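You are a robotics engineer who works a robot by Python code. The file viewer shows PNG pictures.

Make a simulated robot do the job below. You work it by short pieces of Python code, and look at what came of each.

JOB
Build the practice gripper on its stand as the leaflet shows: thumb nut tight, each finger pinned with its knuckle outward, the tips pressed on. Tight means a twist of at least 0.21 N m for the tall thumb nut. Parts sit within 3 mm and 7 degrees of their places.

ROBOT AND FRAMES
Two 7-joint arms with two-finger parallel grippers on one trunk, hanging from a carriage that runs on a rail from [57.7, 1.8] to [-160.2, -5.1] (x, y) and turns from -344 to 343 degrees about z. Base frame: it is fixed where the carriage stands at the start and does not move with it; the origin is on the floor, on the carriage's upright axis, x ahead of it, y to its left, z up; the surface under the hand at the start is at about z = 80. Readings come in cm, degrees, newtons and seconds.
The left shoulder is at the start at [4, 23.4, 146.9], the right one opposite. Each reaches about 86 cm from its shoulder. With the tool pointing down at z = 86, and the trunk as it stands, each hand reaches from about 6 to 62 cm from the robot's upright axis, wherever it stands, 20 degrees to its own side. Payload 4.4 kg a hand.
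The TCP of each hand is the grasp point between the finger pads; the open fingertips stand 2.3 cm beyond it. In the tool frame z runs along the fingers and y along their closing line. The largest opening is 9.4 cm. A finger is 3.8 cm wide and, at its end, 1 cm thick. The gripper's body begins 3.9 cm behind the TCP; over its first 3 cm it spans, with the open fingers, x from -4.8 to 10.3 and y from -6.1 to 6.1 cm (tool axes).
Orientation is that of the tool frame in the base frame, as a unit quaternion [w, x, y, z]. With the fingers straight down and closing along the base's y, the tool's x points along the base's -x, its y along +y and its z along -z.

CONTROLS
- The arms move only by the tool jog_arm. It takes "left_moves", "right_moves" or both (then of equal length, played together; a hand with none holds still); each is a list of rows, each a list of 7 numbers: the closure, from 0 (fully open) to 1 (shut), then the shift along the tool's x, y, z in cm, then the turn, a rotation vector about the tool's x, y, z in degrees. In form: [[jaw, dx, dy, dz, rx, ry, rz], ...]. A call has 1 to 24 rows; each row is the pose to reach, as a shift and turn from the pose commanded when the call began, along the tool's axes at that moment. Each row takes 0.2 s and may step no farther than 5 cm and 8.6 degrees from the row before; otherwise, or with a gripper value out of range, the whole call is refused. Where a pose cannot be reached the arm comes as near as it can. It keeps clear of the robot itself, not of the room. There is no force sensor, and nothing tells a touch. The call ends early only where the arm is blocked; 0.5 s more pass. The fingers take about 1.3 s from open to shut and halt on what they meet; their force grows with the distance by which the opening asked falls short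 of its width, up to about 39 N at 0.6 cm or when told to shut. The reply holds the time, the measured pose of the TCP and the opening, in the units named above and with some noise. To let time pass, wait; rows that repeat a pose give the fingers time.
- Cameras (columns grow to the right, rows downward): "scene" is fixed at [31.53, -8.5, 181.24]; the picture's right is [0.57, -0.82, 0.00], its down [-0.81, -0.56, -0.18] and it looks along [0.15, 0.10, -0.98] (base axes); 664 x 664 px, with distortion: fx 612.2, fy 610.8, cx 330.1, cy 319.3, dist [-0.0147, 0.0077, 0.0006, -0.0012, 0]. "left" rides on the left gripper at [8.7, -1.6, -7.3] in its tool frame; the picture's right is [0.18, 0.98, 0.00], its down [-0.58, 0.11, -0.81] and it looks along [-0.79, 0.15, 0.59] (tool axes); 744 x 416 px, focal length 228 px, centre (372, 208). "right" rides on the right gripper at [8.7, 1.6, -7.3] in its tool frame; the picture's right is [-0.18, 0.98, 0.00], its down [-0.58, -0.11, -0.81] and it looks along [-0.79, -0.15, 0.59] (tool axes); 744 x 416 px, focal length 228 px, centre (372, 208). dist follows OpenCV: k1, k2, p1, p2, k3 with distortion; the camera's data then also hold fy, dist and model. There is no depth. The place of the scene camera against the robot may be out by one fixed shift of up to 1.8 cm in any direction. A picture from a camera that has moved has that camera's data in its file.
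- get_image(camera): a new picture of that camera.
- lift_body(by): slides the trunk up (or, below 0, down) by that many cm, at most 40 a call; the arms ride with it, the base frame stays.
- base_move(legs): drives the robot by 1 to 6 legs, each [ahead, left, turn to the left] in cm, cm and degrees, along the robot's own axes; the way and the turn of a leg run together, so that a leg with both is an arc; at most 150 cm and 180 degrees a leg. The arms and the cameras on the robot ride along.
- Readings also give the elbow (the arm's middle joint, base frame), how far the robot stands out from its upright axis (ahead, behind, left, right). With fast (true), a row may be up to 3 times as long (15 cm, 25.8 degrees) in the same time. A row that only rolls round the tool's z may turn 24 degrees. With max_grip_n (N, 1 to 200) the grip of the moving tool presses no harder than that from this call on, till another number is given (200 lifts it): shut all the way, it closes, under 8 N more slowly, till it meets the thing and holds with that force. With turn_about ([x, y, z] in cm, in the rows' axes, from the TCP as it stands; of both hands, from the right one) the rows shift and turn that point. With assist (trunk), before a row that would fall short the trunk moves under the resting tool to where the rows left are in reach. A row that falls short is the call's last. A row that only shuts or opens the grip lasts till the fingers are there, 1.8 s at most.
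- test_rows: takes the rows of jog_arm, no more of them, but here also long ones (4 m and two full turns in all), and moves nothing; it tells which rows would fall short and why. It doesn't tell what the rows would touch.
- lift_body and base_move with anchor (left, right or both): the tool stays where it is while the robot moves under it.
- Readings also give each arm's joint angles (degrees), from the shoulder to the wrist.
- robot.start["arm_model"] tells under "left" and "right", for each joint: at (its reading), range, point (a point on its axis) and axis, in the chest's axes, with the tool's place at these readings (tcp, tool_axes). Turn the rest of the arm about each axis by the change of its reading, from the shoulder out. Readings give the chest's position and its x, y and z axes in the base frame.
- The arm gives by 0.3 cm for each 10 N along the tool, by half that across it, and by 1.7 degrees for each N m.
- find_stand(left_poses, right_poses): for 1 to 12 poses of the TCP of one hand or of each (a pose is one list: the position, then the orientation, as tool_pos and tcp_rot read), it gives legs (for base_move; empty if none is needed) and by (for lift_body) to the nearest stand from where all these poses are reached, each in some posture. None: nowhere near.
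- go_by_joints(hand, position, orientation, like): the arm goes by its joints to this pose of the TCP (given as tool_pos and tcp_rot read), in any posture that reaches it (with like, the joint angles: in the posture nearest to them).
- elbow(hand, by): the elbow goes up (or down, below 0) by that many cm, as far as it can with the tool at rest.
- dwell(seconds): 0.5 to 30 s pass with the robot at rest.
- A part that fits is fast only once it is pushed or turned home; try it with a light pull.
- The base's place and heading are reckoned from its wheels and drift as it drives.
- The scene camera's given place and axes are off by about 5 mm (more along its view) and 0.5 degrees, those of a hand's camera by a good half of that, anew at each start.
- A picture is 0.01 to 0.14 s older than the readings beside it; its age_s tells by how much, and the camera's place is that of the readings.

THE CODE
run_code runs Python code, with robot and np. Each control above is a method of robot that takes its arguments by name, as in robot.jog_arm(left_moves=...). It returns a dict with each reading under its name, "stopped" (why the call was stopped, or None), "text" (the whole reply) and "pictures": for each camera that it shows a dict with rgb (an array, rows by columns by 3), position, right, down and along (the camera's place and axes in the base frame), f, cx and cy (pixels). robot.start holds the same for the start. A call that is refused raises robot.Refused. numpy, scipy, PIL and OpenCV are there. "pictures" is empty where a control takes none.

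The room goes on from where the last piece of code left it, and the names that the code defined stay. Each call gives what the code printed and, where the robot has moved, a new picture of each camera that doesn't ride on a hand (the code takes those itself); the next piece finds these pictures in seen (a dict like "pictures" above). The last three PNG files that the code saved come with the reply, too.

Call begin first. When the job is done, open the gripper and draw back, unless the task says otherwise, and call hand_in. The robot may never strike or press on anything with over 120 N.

Request:
begin()

```text
The code runs in /workdir/runs/start0.
clock: 0.0
left_tool_pos: [49.68, 18.1, 110.75]
left_tcp_rot: [-0.001, 0.0, 1.0, 0.0]
left_finger_gap: 9.4
left_joint angles: [26.4, 16.5, -26.4, 99.5, 28.0, -115.0, 31.1]
left_elbow: [22.53, 32.85, 115.52]
right_tool_pos: [58.2, -25.87, 110.19]
right_tcp_rot: [0.0, 0.001, 1.0, 0.0]
right_finger_gap: 9.38
right_joint angles: [41.8, 27.8, -39.3, 79.1, 44.5, -99.6, 27.9]
right_elbow: [28.43, -39.13, 123.17]
trunk travel left (down, up): [-60.6, 16.4]
robot x, y, heading: [-0.15, -0.37, 0.0]
stands out: [63.4, 9.4, 40.1, 47.5]
chest position: [-0.04, 0.06, 146.86]
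chest axes: [[1.0, 0.0, 0.0], [0.0, 1.0, 0.0], [0.0, 0.0, 1.0]]
at 0 s; pictures: scene
```

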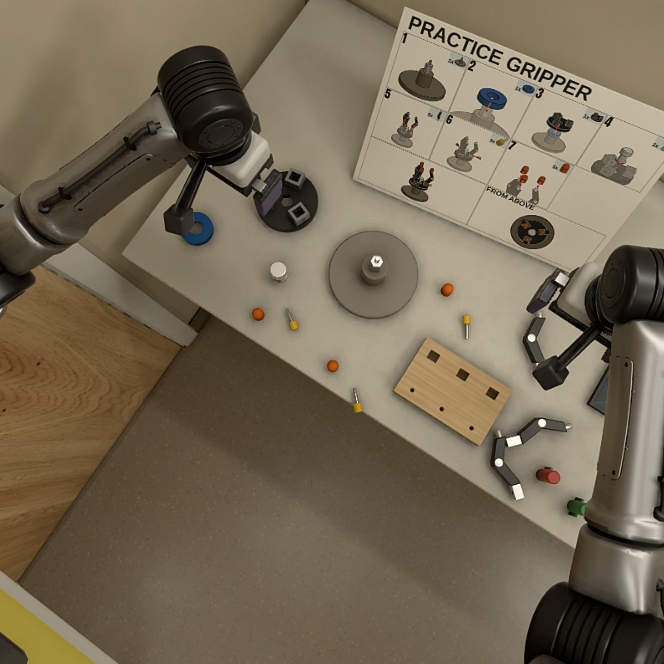

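```python
from PIL import Image
import cv2, json
print(robot.start.keys())
print({k:v for k,v in robot.start.items() if k not in('pictures','text')})
sc=robot.start['pictures']['scene']
print({k:v for k,v in sc.items() if k!='rgb'})
im=Image.fromarray(sc['rgb'])
im.crop((340,0,664,290)).resize((1296,1160),Image.LANCZOS).save('leaf.png')
for c in ['left','right']:
    r=robot.get_image(camera=c)
    print(r.keys())
    p=r['pictures'][c]
    print({k:v for k,v in p.items() if k!='rgb'})
    Image.fromarray(p['rgb']).resize((1488,832),Image.LANCZOS).save(c+'.png')
```

```text
dict_keys(['stopped', 'text', 'clock', 'left_tool_pos', 'left_tcp_rot', 'left_finger_gap', 'left_joint angles', 'left_elbow', 'right_tool_pos', 'right_tcp_rot', 'right_finger_gap', 'right_joint angles', 'right_elbow', 'trunk travel left (down, up)', 'robot x, y, heading', 'stands out', 'chest position', 'chest axes', 'pictures', 'arm_model'])
{'stopped': None, 'clock': 0.0, 'left_tool_pos': [49.68, 18.1, 110.75], 'left_tcp_rot': [-0.001, 0.0, 1.0, 0.0], 'left_finger_gap': 9.4, 'left_joint angles': [26.4, 16.5, -26.4, 99.5, 28.0, -115.0, 31.1], 'left_elbow': [22.53, 32.85, 115.52], 'right_tool_pos': [58.2, -25.87, 110.19], 'right_tcp_rot': [0.0, 0.001, 1.0, 0.0], 'right_finger_gap': 9.38, 'right_joint angles': [41.8, 27.8, -39.3, 79.1, 44.5, -99.6, 27.9], 'right_elbow': [28.43, -39.13, 123.17], 'trunk travel left (down, up)': [-60.6, 16.4], 'robot x, y, heading': [-0.15, -0.37, 0.0], 'stands out': [63.4, 9.4, 40.1, 47.5], 'chest position': [-0.04, 0.06, 146.86], 'chest axes': [[1.0, 0.0, 0.0], [0.0, 1.0, 0.0], [0.0, 0.0, 1.0]], 'arm_model': {'left': {'at': [26.37, 16.47, -26.42, 99.52, 27.99, -115.04, 31.09], 'range': [[-66.0, 170.0], [-23.0, 147.0], [-147.0, 147.0], [2.0, 144.0], [-164.0, 164.0], [-115.0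, 115.0], [-172.0, 172.0]], 'point': [[4.0, 16.14, 0.0], [4.0, 23.44, 0.0], [8.79, 26.62, -9.65], [22.63, 32.72, -31.28], [32.48, 28.5, -29.38], [49.66, 18.15, -20.02], [49.65, 18.15, -25.52]], 'axis': [[0.0, -1.0, 0.0], [0.896, 0.0, 0.4441], [-0.4259, -0.2835, 0.8592], [-0.2859, -0.8588, -0.4251], [-0.7761, 0.4677, -0.4229], [-0.5162, -0.8565, 0.0001], [0.0003, 0.0, 1.0]], 'slides': [False, False, False, False, False, False, False], 'tcp': [49.65, 18.15, -36.22], 'tool_axes': [[-1.0, -0.0002, 0.0003], [-0.0002, 1.0, 0.0], [-0.0003, 0.0, -1.0]]}, 'right': {'at': [41.81, 27.79, -39.28, 79.08, 44.46, -99.55, 27.89], 'range': [[-66.0, 170.0], [-23.0, 147.0], [-147.0, 147.0], [2.0, 144.0], [-164.0, 164.0], [-115.0, 115.0], [-172.0, 172.0]], 'point': [[4.0, -16.14, 0.0], [4.0, -23.43, 0.0], [10.63, -28.67, -7.41], [28.51, -39.14, -23.77], [38.94, -36.1, -24.24], [58.23, -25.88, -20.57], [58.23, -25.88, -26.07]], 'axis': [[0.0, -1.0, 0.0], [-0.7453, 0.0, -0.6667], [0.5898, -0.4662, -0.6594], [0.2312, -0.6849, 0.691], [0.8715, 0.4616, 0.1659], [0.468, -0.8837, 0.0004], [0.0001, -0.0004, -1.0]], 'slides': [False, False, False, False, False, False, False], 'tcp': [58.23, -25.89, -36.77], 'tool_axes': [[-1.0, -0.0002, -0.0001], [-0.0002, 1.0, -0.0004], [0.0001, -0.0004, -1.0]]}}}
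{'position': array([ 31.53,  -8.5 , 181.24]), 'right': array([ 0.5726, -0.8198,  0.    ]), 'down': array([-0.806, -0.563, -0.183]), 'along': array([ 0.15  ,  0.1048, -0.9831]), 'f': 612.2, 'cx': 330.1, 'cy': 319.3, 'fy': 610.8, 'dist': array([-0.0147,  0.0077,  0.0006, -0.0012,  0.    ]), 'model': 'radial', 'age_s': 0.073}
dict_keys(['stopped', 'text', 'taken', 'pictures'])
{'position': array([ 41.02,  16.31, 117.79]), 'right': array([-1.837e-01,  9.830e-01, -6.000e-04]), 'down': array([0.5814, 0.1093, 0.8062]), 'along': array([ 0.7925,  0.1478, -0.5917]), 'f': 228.2, 'cx': 372.0, 'cy': 208.0, 'age_s': 0.08}
dict_keys(['stopped', 'text', 'taken', 'pictures'])
{'position': array([ 49.56, -24.21, 117.43]), 'right': array([ 1.844e-01,  9.828e-01, -1.000e-04]), 'down': array([ 0.5826, -0.1092,  0.8054]), 'along': array([ 0.7915, -0.1486, -0.5928]), 'f': 228.2, 'cx': 372.0, 'cy': 208.0, 'age_s': 0.077}
at 0 s; pictures: leaf.png, left.png, right.png
```

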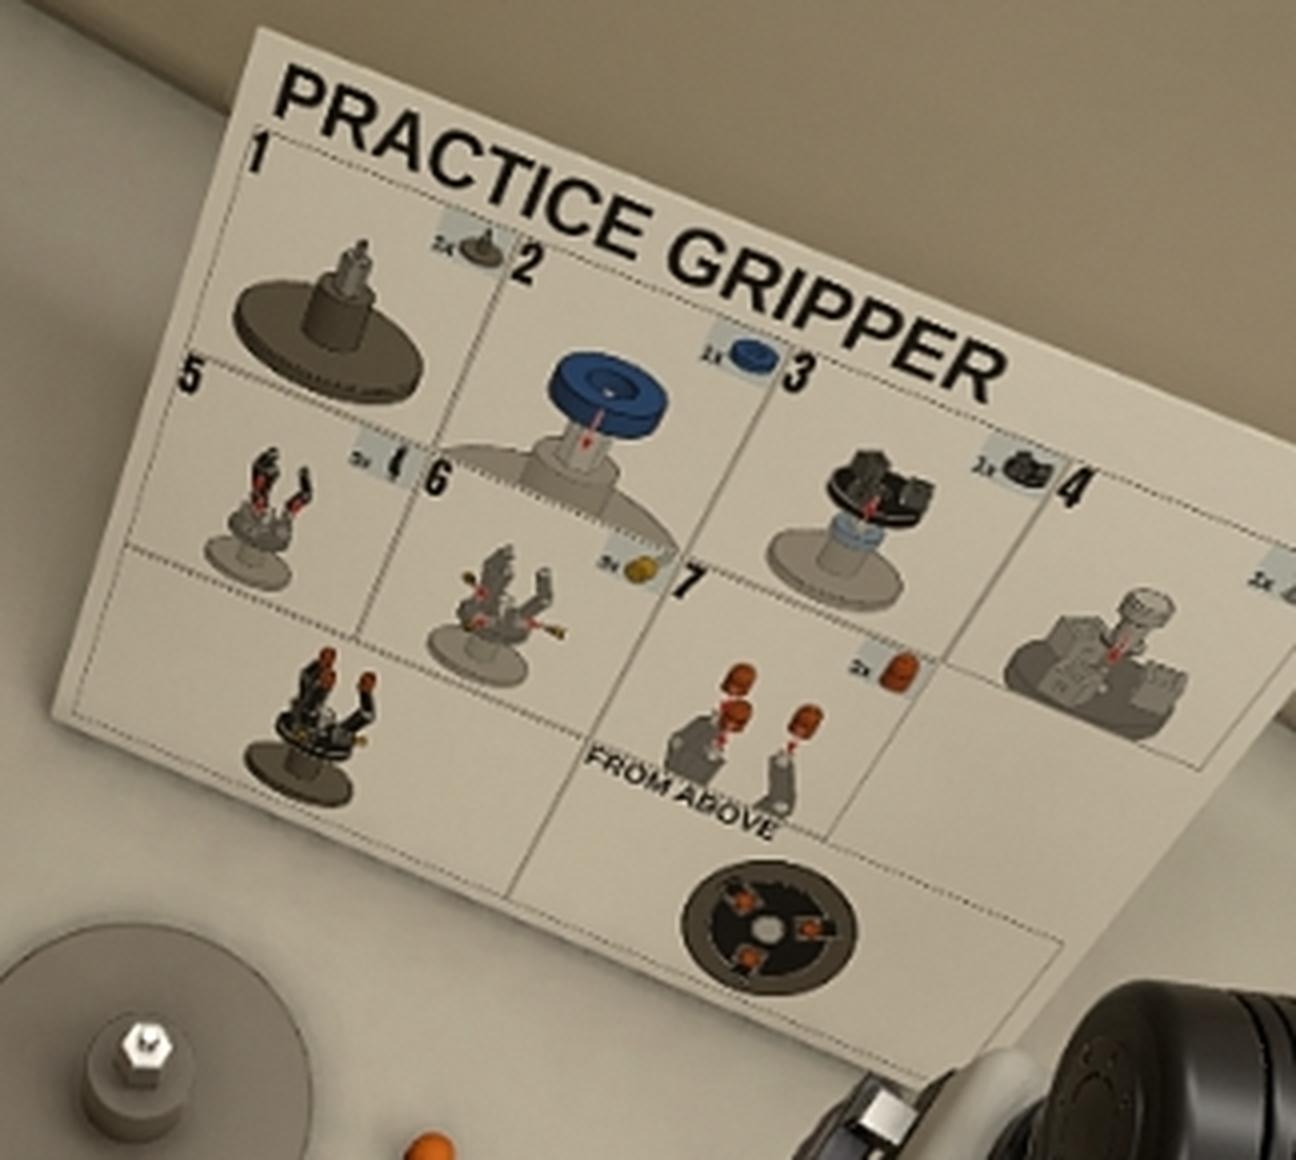

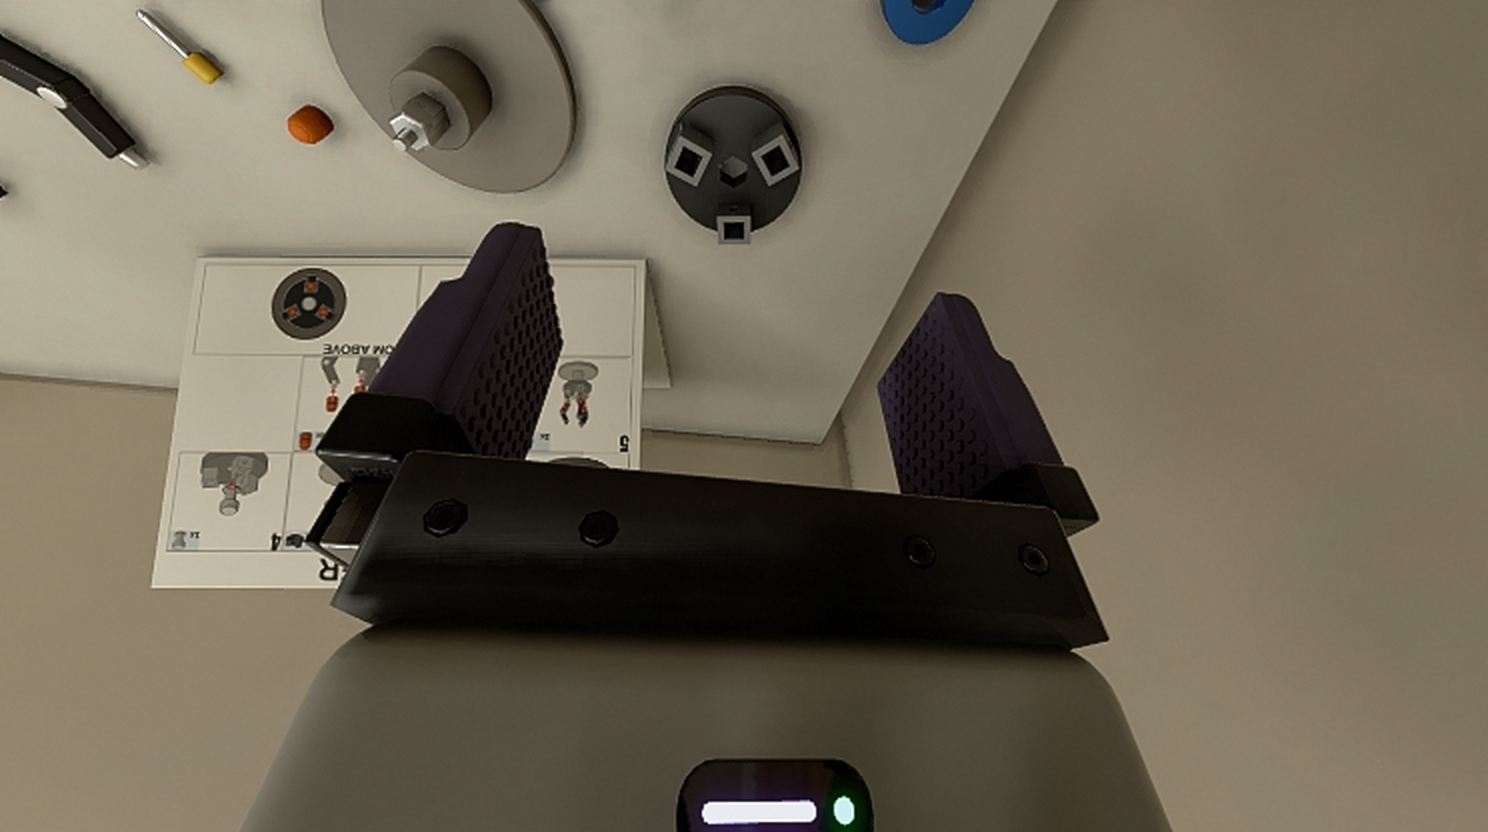

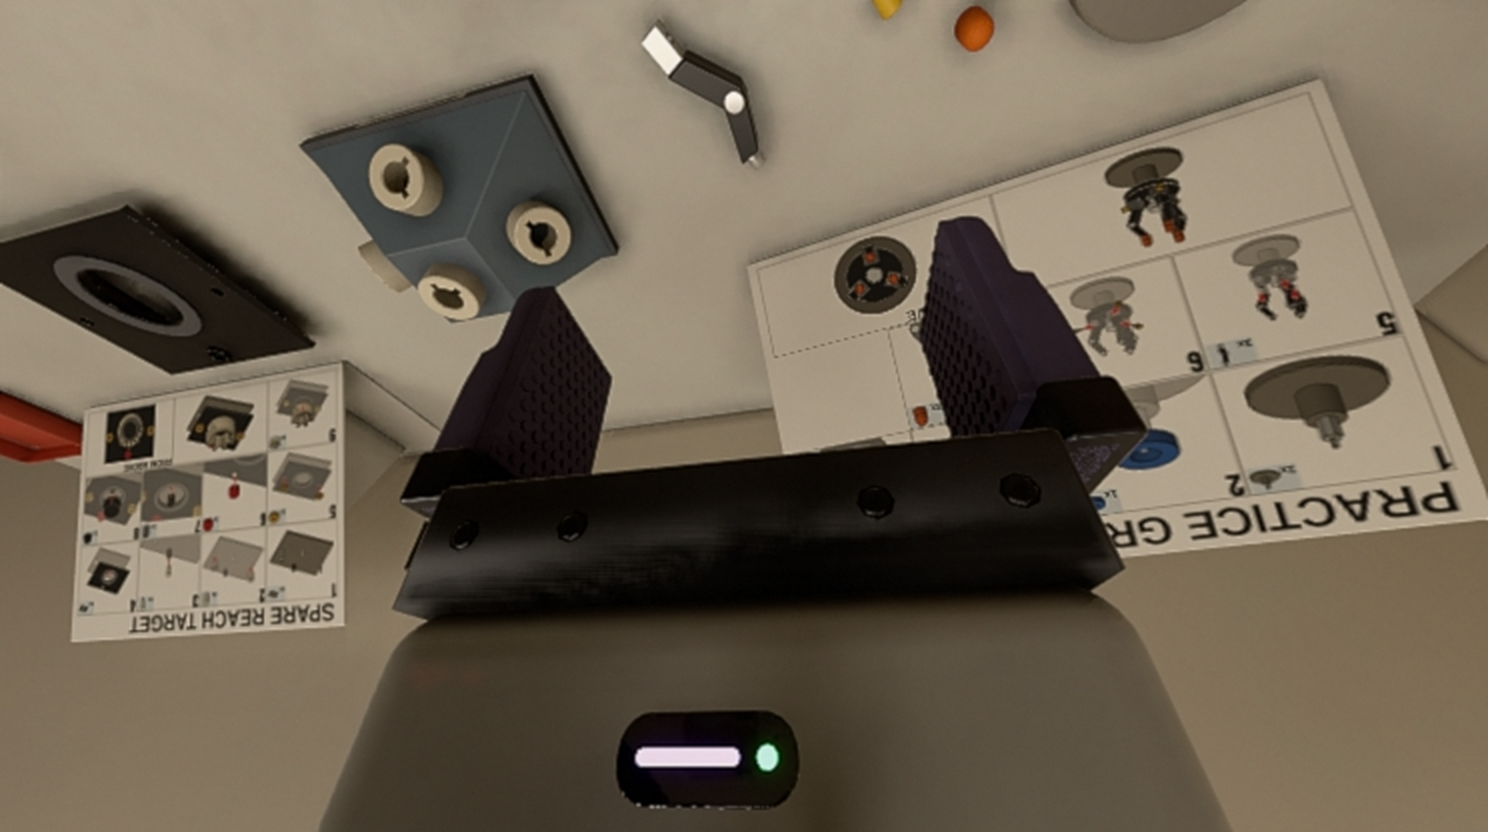

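```python
from scipy.spatial.transform import Rotation as Rot
def q2R(q): return Rot.from_quat([q[1],q[2],q[3],q[0]]).as_matrix()
def R2q(R):
    q=Rot.from_matrix(R).as_quat(); return [float(q[3]),float(q[0]),float(q[1]),float(q[2])]
def ray(p,u,v):
    if 'dist' in p and p.get('dist') is not None:
        K=np.array([[p['f'],0,p['cx']],[0,p.get('fy',p['f']),p['cy']],[0,0,1]])
        xy=cv2.undistortPoints(np.array([[[u,v]]],float),K,np.array(p['dist'],float))[0,0]
    else: xy=np.array([(u-p['cx'])/p['f'],(v-p['cy'])/p['f']])
    d=np.array(p['along'])+xy[0]*np.array(p['right'])+xy[1]*np.array(p['down'])
    return np.array(p['position'],float),d/np.linalg.norm(d)
def onz(p,u,v,z):
    o,d=ray(p,u,v); return o+d*(z-o[2])/d[2]
def proj(p,X):
    X=np.atleast_2d(np.array(X,float))-np.array(p['position'])
    c=np.stack([X@p['right'],X@p['down'],X@p['along']],1)
    if 'dist' in p and p.get('dist') is not None:
        K=np.array([[p['f'],0,p['cx']],[0,p.get('fy',p['f']),p['cy']],[0,0,1]])
        uv=cv2.projectPoints(c,np.zeros(3),np.zeros(3),K,np.array(p['dist'],float))[0][:,0]
    else: uv=np.stack([p['cx']+p['f']*c[:,0]/c[:,2],p['cy']+p['f']*c[:,1]/c[:,2]],1)
    return uv if len(uv)>1 else uv[0]
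def tri(obs):
    A=np.zeros((3,3));b=np.zeros(3);rs=[]
    for p,u,v in obs:
        o,d=ray(p,u,v);M=np.eye(3)-np.outer(d,d);A+=M;b+=M@o;rs.append((o,M))
    X=np.linalg.solve(A,b)
    return X,[round(float(np.linalg.norm(M@(X-o))),3) for o,M in rs]
im.crop((150,150,450,450)).resize((1200,1200),Image.LANCZOS).save('a.png')
im.crop((380,260,664,544)).resize((1136,1136),Image.LANCZOS).save('b.png')
for n,uv in dict(stand=(374,274),ring=(197,228),palm=(287,200),nut=(278,272),tip1=(258,314),tip2=(333,366),tip3=(447,290),pin1=(293,320),pin2=(357,401),pin3=(467,326),block=(452,391),f1=(531,340),f2=(541,424),f3=(499,462),red=(548,475),green=(577,508),c1=(122,254),c2=(310,0),edge=(575,548)).items():
    print(n,onz(sc,*uv,80).round(1))
```

```text
stand [57.7  0.7 80. ]
ring [47.  30.4 80. ]
palm [60.1 20.6 80. ]
nut [48.6 14.3 80. ]
tip1 [40.8 12.8 80. ]
tip2 [40.8 -2.6 80. ]
tip3 [ 62.5 -11.1  80. ]
pin1 [43.3  7.3 80. ]
pin2 [38.3 -9.2 80. ]
pin3 [ 59.2 -17.2  80. ]
block [ 48.6 -21.1  80. ]
f1 [ 63.4 -27.3  80. ]
f2 [ 52.4 -36.   80. ]
f3 [ 43.3 -33.5  80. ]
red [ 46.1 -41.1  80. ]
green [ 44.4 -47.6  80. ]
c1 [35.9 38.1 80. ]
c2 [94.8 40.3 80. ]
edge [ 39.  -50.5  80. ]
at 0 s; pictures: a.png, b.png
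```

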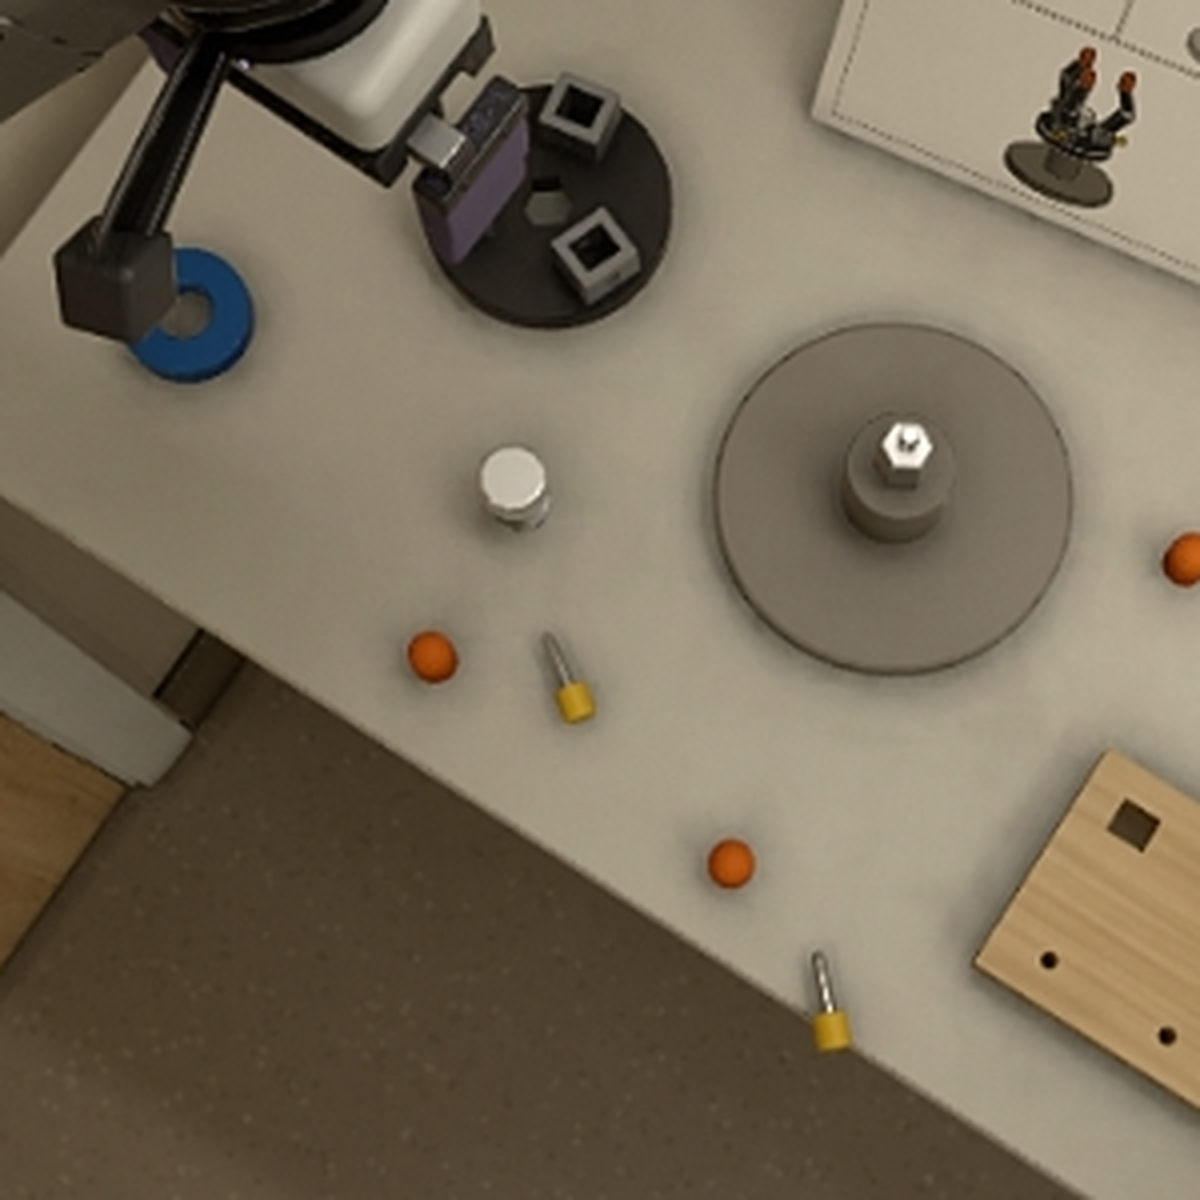

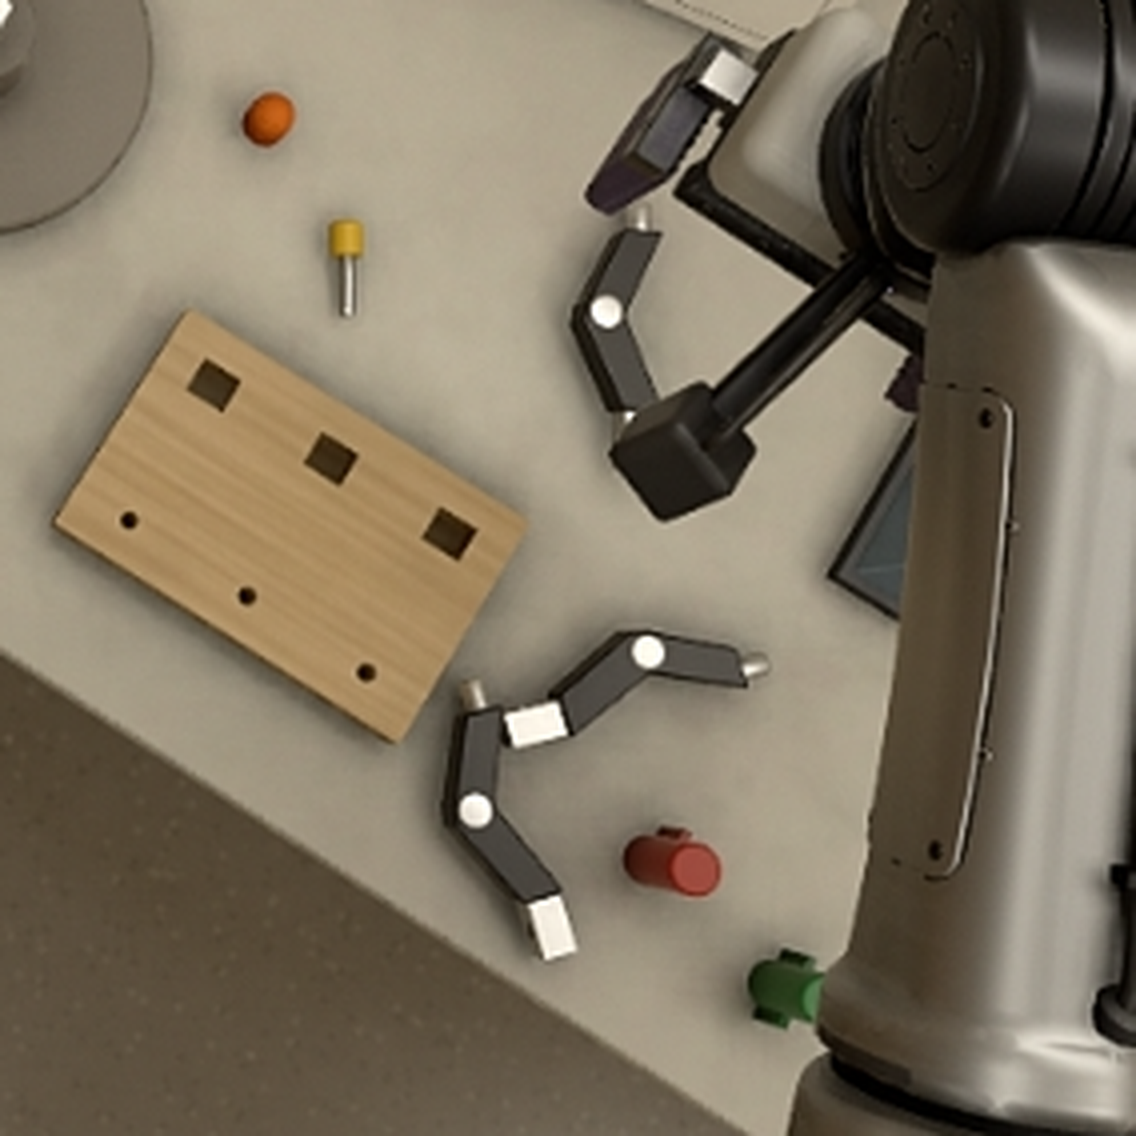

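```python
PL=robot.get_image(camera='left')['pictures']['left']; PR=robot.get_image(camera='right')['pictures']['right']
print('leaf BL',tri([(sc,353,180),(PL,323,130),(PR,660,39.5)]))
print('leaf BR',tri([(PL,98.5,128.5),(PR,374,133)]))
print('leaf TL',tri([(sc,405.5,6.5),(PR,745,260)]))
print('stud',tri([(sc,377,260),(PL,200,71.5)]))
print('tip3',tri([(sc,447,290),(PL,155,62),(PR,487,14)]))
print('knuckle1',tri([(sc,531.3,337.7),(PL,26,47.5),(PR,367,51)]))
print('corner',tri([(sc,310,-1),(PL,411,222)]))
st={}
def upd(r):
    for k,v in r.items():
        if k not in('pictures','text','arm_model'): st[k]=v
    return r
upd(robot.start)
rs=[robot.dwell(seconds=0.5) for i in range(6)]
for r in rs: print(r['left_tool_pos'],r['left_tcp_rot'],r['right_tool_pos'],r['left_finger_gap'],r['robot x, y, heading'],r['chest position'])
print(rs[-1]['text'])
```

```text
leaf BL (array([68.63922122, 12.51585036, 80.51858852]), [1.051, 0.64, 0.552])
leaf BR (array([ 75.06292652, -28.61548812,  81.12052365]), [0.023, 0.023])
leaf TL (array([ 84.95511077,  16.51477825, 105.88848902]), [0.459, 0.459])
stud (array([56.14093057,  0.23039992, 91.39174205]), [0.739, 0.739])
tip3 (array([ 61.02762332, -11.54259368,  81.52118212]), [1.1, 0.548, 0.565])
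knuckle1 (array([ 61.8403552 , -26.96890939,  82.48514877]), [1.09, 0.595, 0.496])
corner (array([93.42536901, 38.32695231, 82.35530323]), [0.829, 0.829])
[49.67, 18.1, 110.74] [-0.001, 0.0, 1.0, 0.0] [58.2, -25.86, 110.19] 9.4 [-0.15, -0.37, 0.0] [-0.04, 0.06, 146.86]
[49.68, 18.1, 110.75] [-0.001, 0.0, 1.0, 0.0] [58.2, -25.86, 110.19] 9.4 [-0.15, -0.37, 0.0] [-0.04, 0.06, 146.86]
[49.68, 18.1, 110.75] [-0.001, 0.0, 1.0, 0.0] [58.2, -25.87, 110.19] 9.4 [-0.15, -0.37, 0.0] [-0.04, 0.06, 146.86]
[49.68, 18.1, 110.75] [-0.001, 0.0, 1.0, 0.0] [58.2, -25.87, 110.19] 9.4 [-0.15, -0.37, 0.0] [-0.04, 0.06, 146.86]
[49.68, 18.1, 110.75] [-0.001, 0.0, 1.0, 0.0] [58.2, -25.87, 110.19] 9.4 [-0.15, -0.37, 0.0] [-0.04, 0.06, 146.86]
[49.68, 18.1, 110.75] [-0.001, 0.0, 1.0, 0.0] [58.2, -25.86, 110.19] 9.4 [-0.15, -0.37, 0.0] [-0.04, 0.06, 146.86]
clock: 3.1
left_tool_pos: [49.68, 18.1, 110.75]
left_tcp_rot: [-0.001, 0.0, 1.0, 0.0]
left_finger_gap: 9.4
left_joint angles: [26.4, 16.5, -26.4, 99.5, 28.0, -115.0, 31.1]
left_elbow: [22.53, 32.85, 115.52]
right_tool_pos: [58.2, -25.86, 110.19]
right_tcp_rot: [0.0, 0.001, 1.0, 0.0]
right_finger_gap: 9.38
right_joint angles: [41.8, 27.8, -39.3, 79.1, 44.5, -99.6, 27.9]
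right_elbow: [28.43, -39.13, 123.17]
trunk travel left (down, up): [-60.6, 16.4]
robot x, y, heading: [-0.15, -0.37, 0.0]
stands out: [63.4, 9.4, 40.1, 47.5]
chest position: [-0.04, 0.06, 146.86]
chest axes: [[1.0, 0.0, 0.0], [0.0, 1.0, 0.0], [0.0, 0.0, 1.0]]
at 3 s; pictures: scene
```

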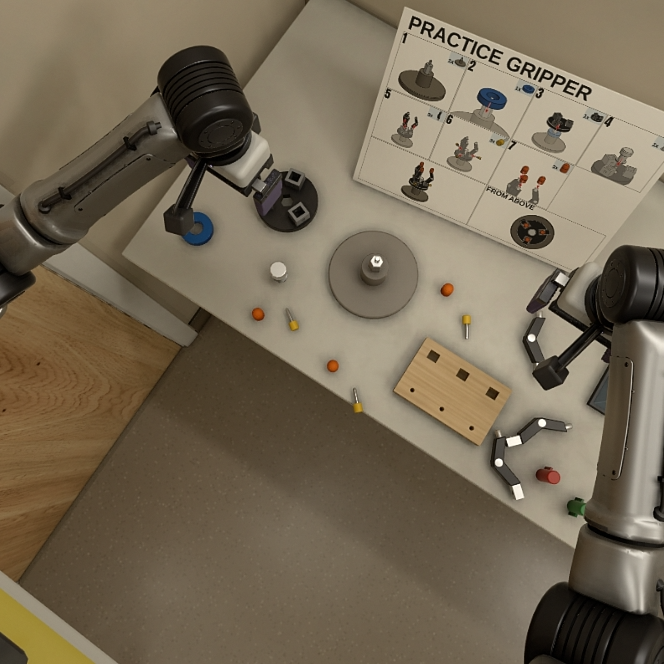

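```python
AM=robot.start['arm_model']
def meas(h): return np.array(st[h+'_tool_pos'],float), q2R(st[h+'_tcp_rot'])
cmd={h:meas(h) for h in('left','right')}
cmd['left']=(cmd['left'][0],np.diag([-1.,1,-1])); cmd['right']=(cmd['right'][0],np.diag([-1.,1,-1]))
jaw={'left':0.,'right':0.}
def rv(R): return np.degrees(Rot.from_matrix(R).as_rotvec())
def RV(v): return Rot.from_rotvec(np.radians(np.array(v,float))).as_matrix()
def Rz(a): return RV([0,0,a])
def gap2j(g): return float(np.clip(1-g/9.4,0,1))
def Rtool(z,x):
    z=np.array(z,float);z/=np.linalg.norm(z);x=np.array(x,float);x=x-z*(x@z);x/=np.linalg.norm(x)
    return np.stack([x,np.cross(z,x),z],1)
def Rdown(yaw=0,tilt=0):
    # yaw: heading of the camera's look; tilt>0: fingers lean towards that heading
    return Rz(yaw)@RV([0,-tilt,0])@np.diag([-1.,1,-1])
def interp(p0,R0,p1,R1,step,astep):
    w=rv(R0.T@R1); n=max(1,int(np.ceil(np.linalg.norm(p1-p0)/step-1e-9)),int(np.ceil(np.linalg.norm(w)/astep-1e-9)))
    return [(p0+(p1-p0)*k/n,R0@RV(w*k/n)) for k in range(1,n+1)]
def rows_of(h,poses,j):
    p0,R0=cmd[h]
    return [[float(j)]+[float(a) for a in R0.T@(p-p0)]+[float(a) for a in rv(R0.T@R)] for p,R in poses]
def play(h,poses,j=None,quiet=False,**kw):
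    if j is None: j=jaw[h]
    jaw[h]=j; i=0
    while i<len(poses):
        ch=poses[i:i+24]
        while len(ch)>1 and np.linalg.norm(rv(cmd[h][1].T@ch[-1][1]))>170: ch=ch[:-1]
        r=upd(robot.jog_arm(**{h+'_moves':rows_of(h,ch,j)},**kw)); i+=len(ch)
        global last; last=r
        if r['stopped']:
            print('STOPPED',r['stopped']); cmd[h]=meas(h); rep(h); return False
        cmd[h]=(np.array(ch[-1][0],float),ch[-1][1])
    if not quiet: rep(h)
    return True
def rep(h):
    p,R=meas(h); print(h,'at',p.round(2),'err',(p-cmd[h][0]).round(2),'rerr',rv(R@cmd[h][1].T).round(1),'gap',st[h+'_finger_gap'],'q',st[h+'_joint angles'],'cz',st['chest position'][2])
def go(h,p=None,R=None,j=None,step=3.0,astep=7,**kw):
    p0,R0=cmd[h]
    p=p0 if p is None else np.array(p,float); R=R0 if R is None else R
    return play(h,interp(p0,R0,p,R,step,astep),j,**kw)
def rel(h,d,**kw): return go(h,cmd[h][0]+np.array(d,float),**kw)
def grip(h,j,n=1,**kw): return play(h,[cmd[h]]*n,j,**kw)
def test(h,p,R):
    r=robot.test_rows(**{h+'_moves':rows_of(h,[(np.array(p,float),R)],jaw[h])}); return r['text']
def lift(by):
    c0=st['chest position'][2]; r=upd(robot.lift_body(by=by))
    for h in cmd: cmd[h]=(cmd[h][0]+np.array([0,0,st['chest position'][2]-c0]),cmd[h][1]); rep(h)
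    return r
shots=[]
def shot(c,name=None,scale=2,rot=True):
    p=robot.get_image(camera=c)['pictures'][c]
    if c!='scene': p['tool']=meas(c); p['gap']=st[c+'_finger_gap']
    p['cam']=c; shots.append(p); p['id']=len(shots)-1
    if name:
        I=Image.fromarray(p['rgb']); I=I.resize((I.width*scale,I.height*scale),Image.LANCZOS); I.save(name+'.png')
    print('shot',p['id'],c)
    return p
def fk(h,q,chest=None):
    m=AM[h]; T=np.eye(4); pts=[]
    for i in range(7):
        a=np.array(m['axis'][i]);a=a/np.linalg.norm(a);pt=np.array(m['point'][i])
        pts.append((T@np.r_[pt,1])[:3])
        R=RV(a*(q[i]-m['at'][i])); A=np.eye(4);A[:3,:3]=R;A[:3,3]=pt-R@pt;T=T@A
    p=(T@np.r_[m['tcp'],1])[:3]; R=T[:3,:3]@np.array(m['tool_axes']).T
    c=np.array(st['chest position'] if chest is None else chest); C=np.array(st['chest axes']).T
    return c+C@p,C@R,[c+C@x for x in pts]
def rect(p,O,ex,ey,w,h,ppc):
    # picture of the plane O+a*ex+b*ey, a in 0..w (to the right), b in 0..h (down)
    a,b=np.meshgrid((np.arange(int(w*ppc))+.5)/ppc,(np.arange(int(h*ppc))+.5)/ppc)
    X=np.array(O)+a.reshape(-1,1)*np.array(ex)+b.reshape(-1,1)*np.array(ey)
    uv=proj(p,X).reshape(a.shape+(2,)).astype(np.float32)
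    return cv2.remap(p['rgb'],uv[...,0],uv[...,1],cv2.INTER_CUBIC)
R1=Rdown(5,35)
print(test('left',[65,3,107],R1))
print(test('right',[50,-35,112],Rdown(0)))
```

```text
every row is in reach
every row is in reach
at 3 s; pictures: scene
```

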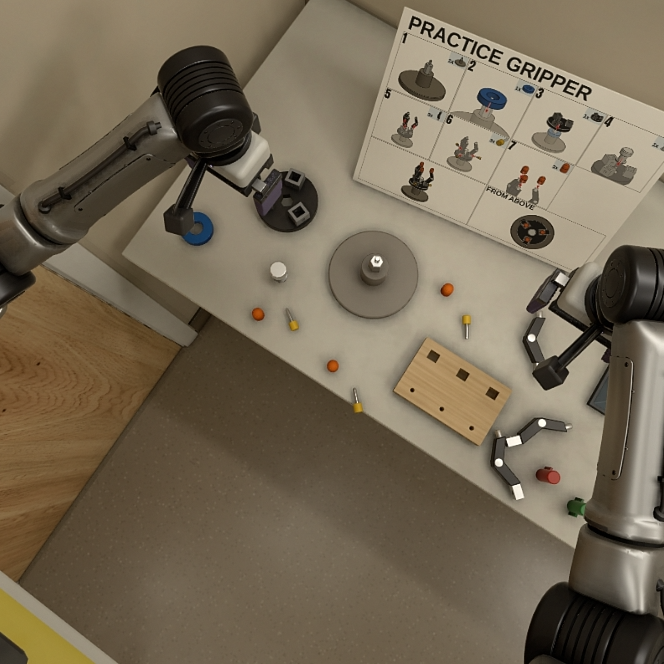

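```python
go('right',[50,-35,112])
go('left',[62,5,110],Rdown(8,35))
go('left',[72,3,101])
p=shot('left','left')
BL=np.array([68.6,12.5,80.5]);BR=np.array([75.06,-28.6,80.5]);TL=np.array([85,15.1,105.9])
ex=(BR-BL)/np.linalg.norm(BR-BL); ey=BL-TL; ey-=ex*(ex@ey); H=np.linalg.norm(ey); ey/=H
Image.fromarray(rect(p,BL-ey*H,ex,ey,42,H,35)).save('leaf.png')
```

```text
right at [ 50.17 -34.97 111.98] err [ 0.17  0.03 -0.02] rerr [ 0.  -0.1 -0.1] gap 9.38 q [30.2, 43.5, -31.4, 97.1, 51.7, -101.3, 27.9] cz 146.85
left at [ 61.84   4.78 109.59] err [-0.16 -0.22 -0.41] rerr [-0.  -0.   0.1] gap 9.4 q [34.5, 2.9, -40.0, 79.8, -1.5, -80.7, 46.9] cz 146.96
left at [ 71.59   3.1  101.02] err [-0.41  0.1   0.02] rerr [-0.  -0.1  0.1] gap 9.4 q [56.9, -14.6, -41.4, 11.0, 1.5, -40.1, 48.6] cz 146.92
shot 0 left
at 8 s; pictures: scene, left.png, leaf.png
```

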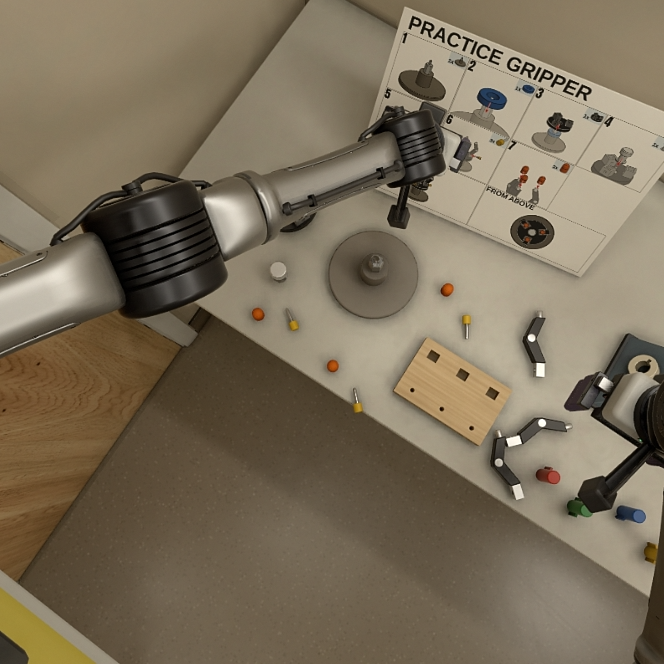

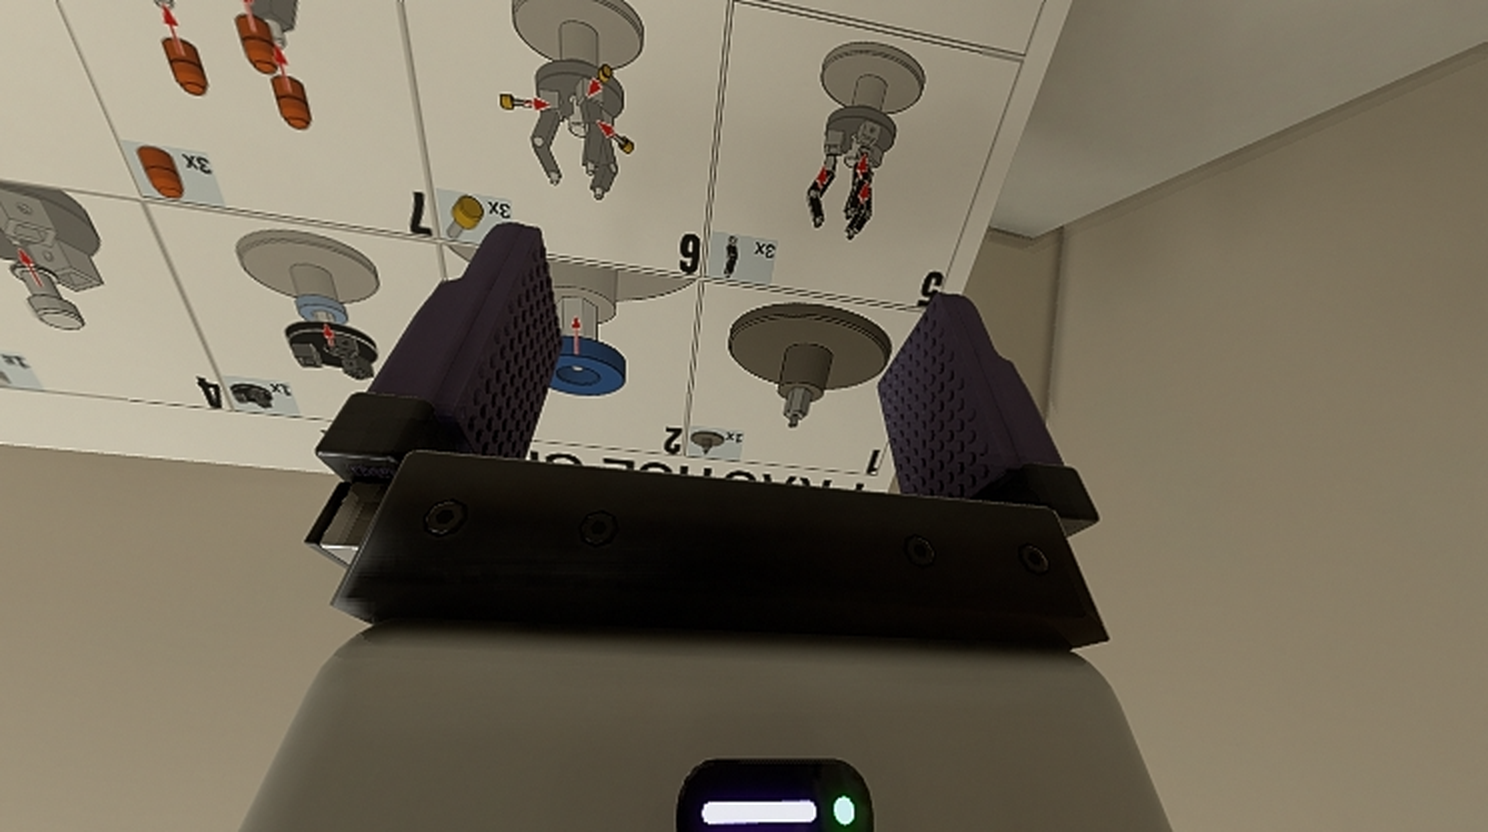

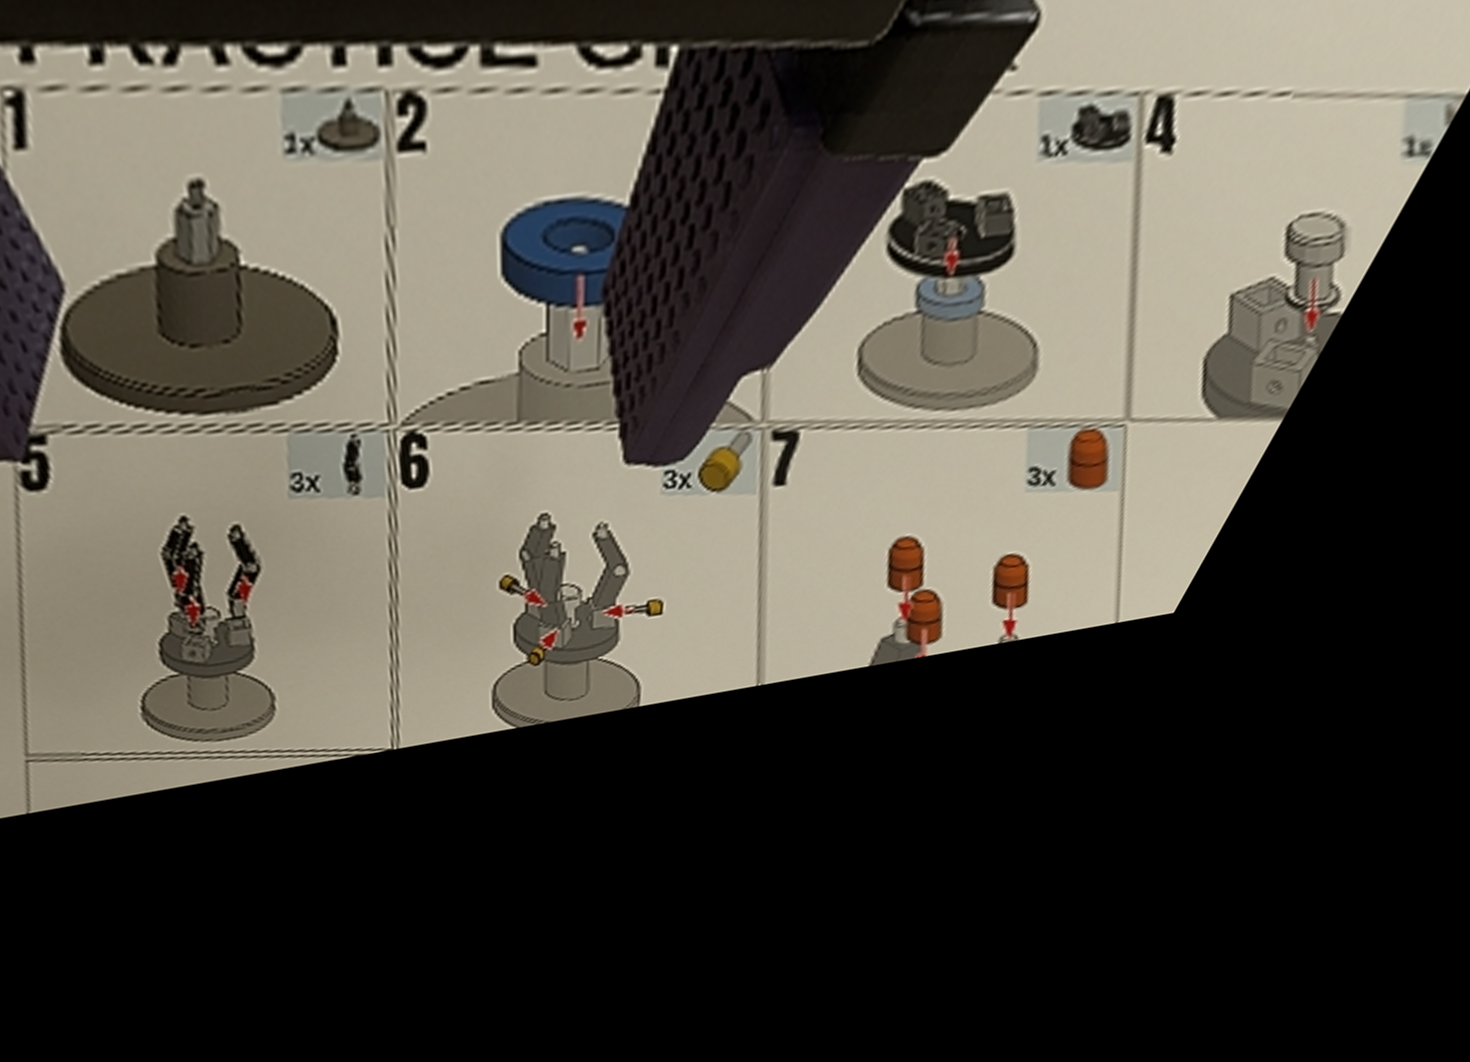

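```python
upd(robot.dwell(seconds=1)); rep('left'); rep('right')
go('left',[62,3,118]); go('right',[50,-35,125])
lift(-14)
go('left',[70,0,96],Rdown(0,10))
upd(robot.dwell(seconds=1)); rep('left')
p=shot('left','left')
Image.fromarray(rect(p,BL-ey*H*0.65,ex,ey,42,H*0.65,35)).save('leaf.png')
```

```text
left at [ 71.62   3.13 101.07] err [-0.38  0.13  0.07] rerr [-0.1  0.2  0.2] gap 9.4 q [56.9, -14.5, -41.3, 11.3, 1.5, -40.4, 48.5] cz 146.93
right at [ 50.21 -34.94 111.98] err [ 0.21  0.06 -0.02] rerr [ 0.   0.  -0.1] gap 9.38 q [30.3, 43.4, -31.4, 97.0, 51.7, -101.4, 28.0] cz 146.93
left at [ 61.82   3.01 118.2 ] err [-0.18  0.01  0.2 ] rerr [-0.1 -0.   0. ] gap 9.4 q [39.8, 0.9, -39.2, 86.4, 0.3, -92.7, 45.6] cz 146.95
right at [ 49.67 -34.96 124.93] err [-0.33  0.04 -0.07] rerr [-0.1  0.  -0.1] gap 9.38 q [51.4, 55.4, -46.9, 105.6, 72.0, -104.4, 39.8] cz 146.8
left at [ 61.72   3.03 104.39] err [-0.28  0.03  0.25] rerr [-0.  -0.   0.1] gap 9.4 q [39.9, 0.8, -39.2, 86.4, 0.4, -92.8, 45.6] cz 132.94
right at [ 49.67 -34.99 110.95] err [-0.33  0.01 -0.19] rerr [ 0.   0.  -0.1] gap 9.38 q [51.8, 55.8, -47.7, 105.6, 72.3, -103.8, 39.9] cz 132.94
left at [69.63 -0.17 96.16] err [-0.37 -0.17  0.16] rerr [ 0.  0. -0.] gap 9.4 q [66.5, -16.7, -31.0, 12.4, 18.1, -69.7, 24.3] cz 132.94
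left at [69.66 -0.19 96.15] err [-0.34 -0.19  0.15] rerr [ 0.  0. -0.] gap 9.4 q [66.4, -16.7, -31.0, 12.6, 18.1, -69.9, 24.4] cz 132.94
shot 1 left
at 18 s; pictures: scene, left.png, leaf.png
```

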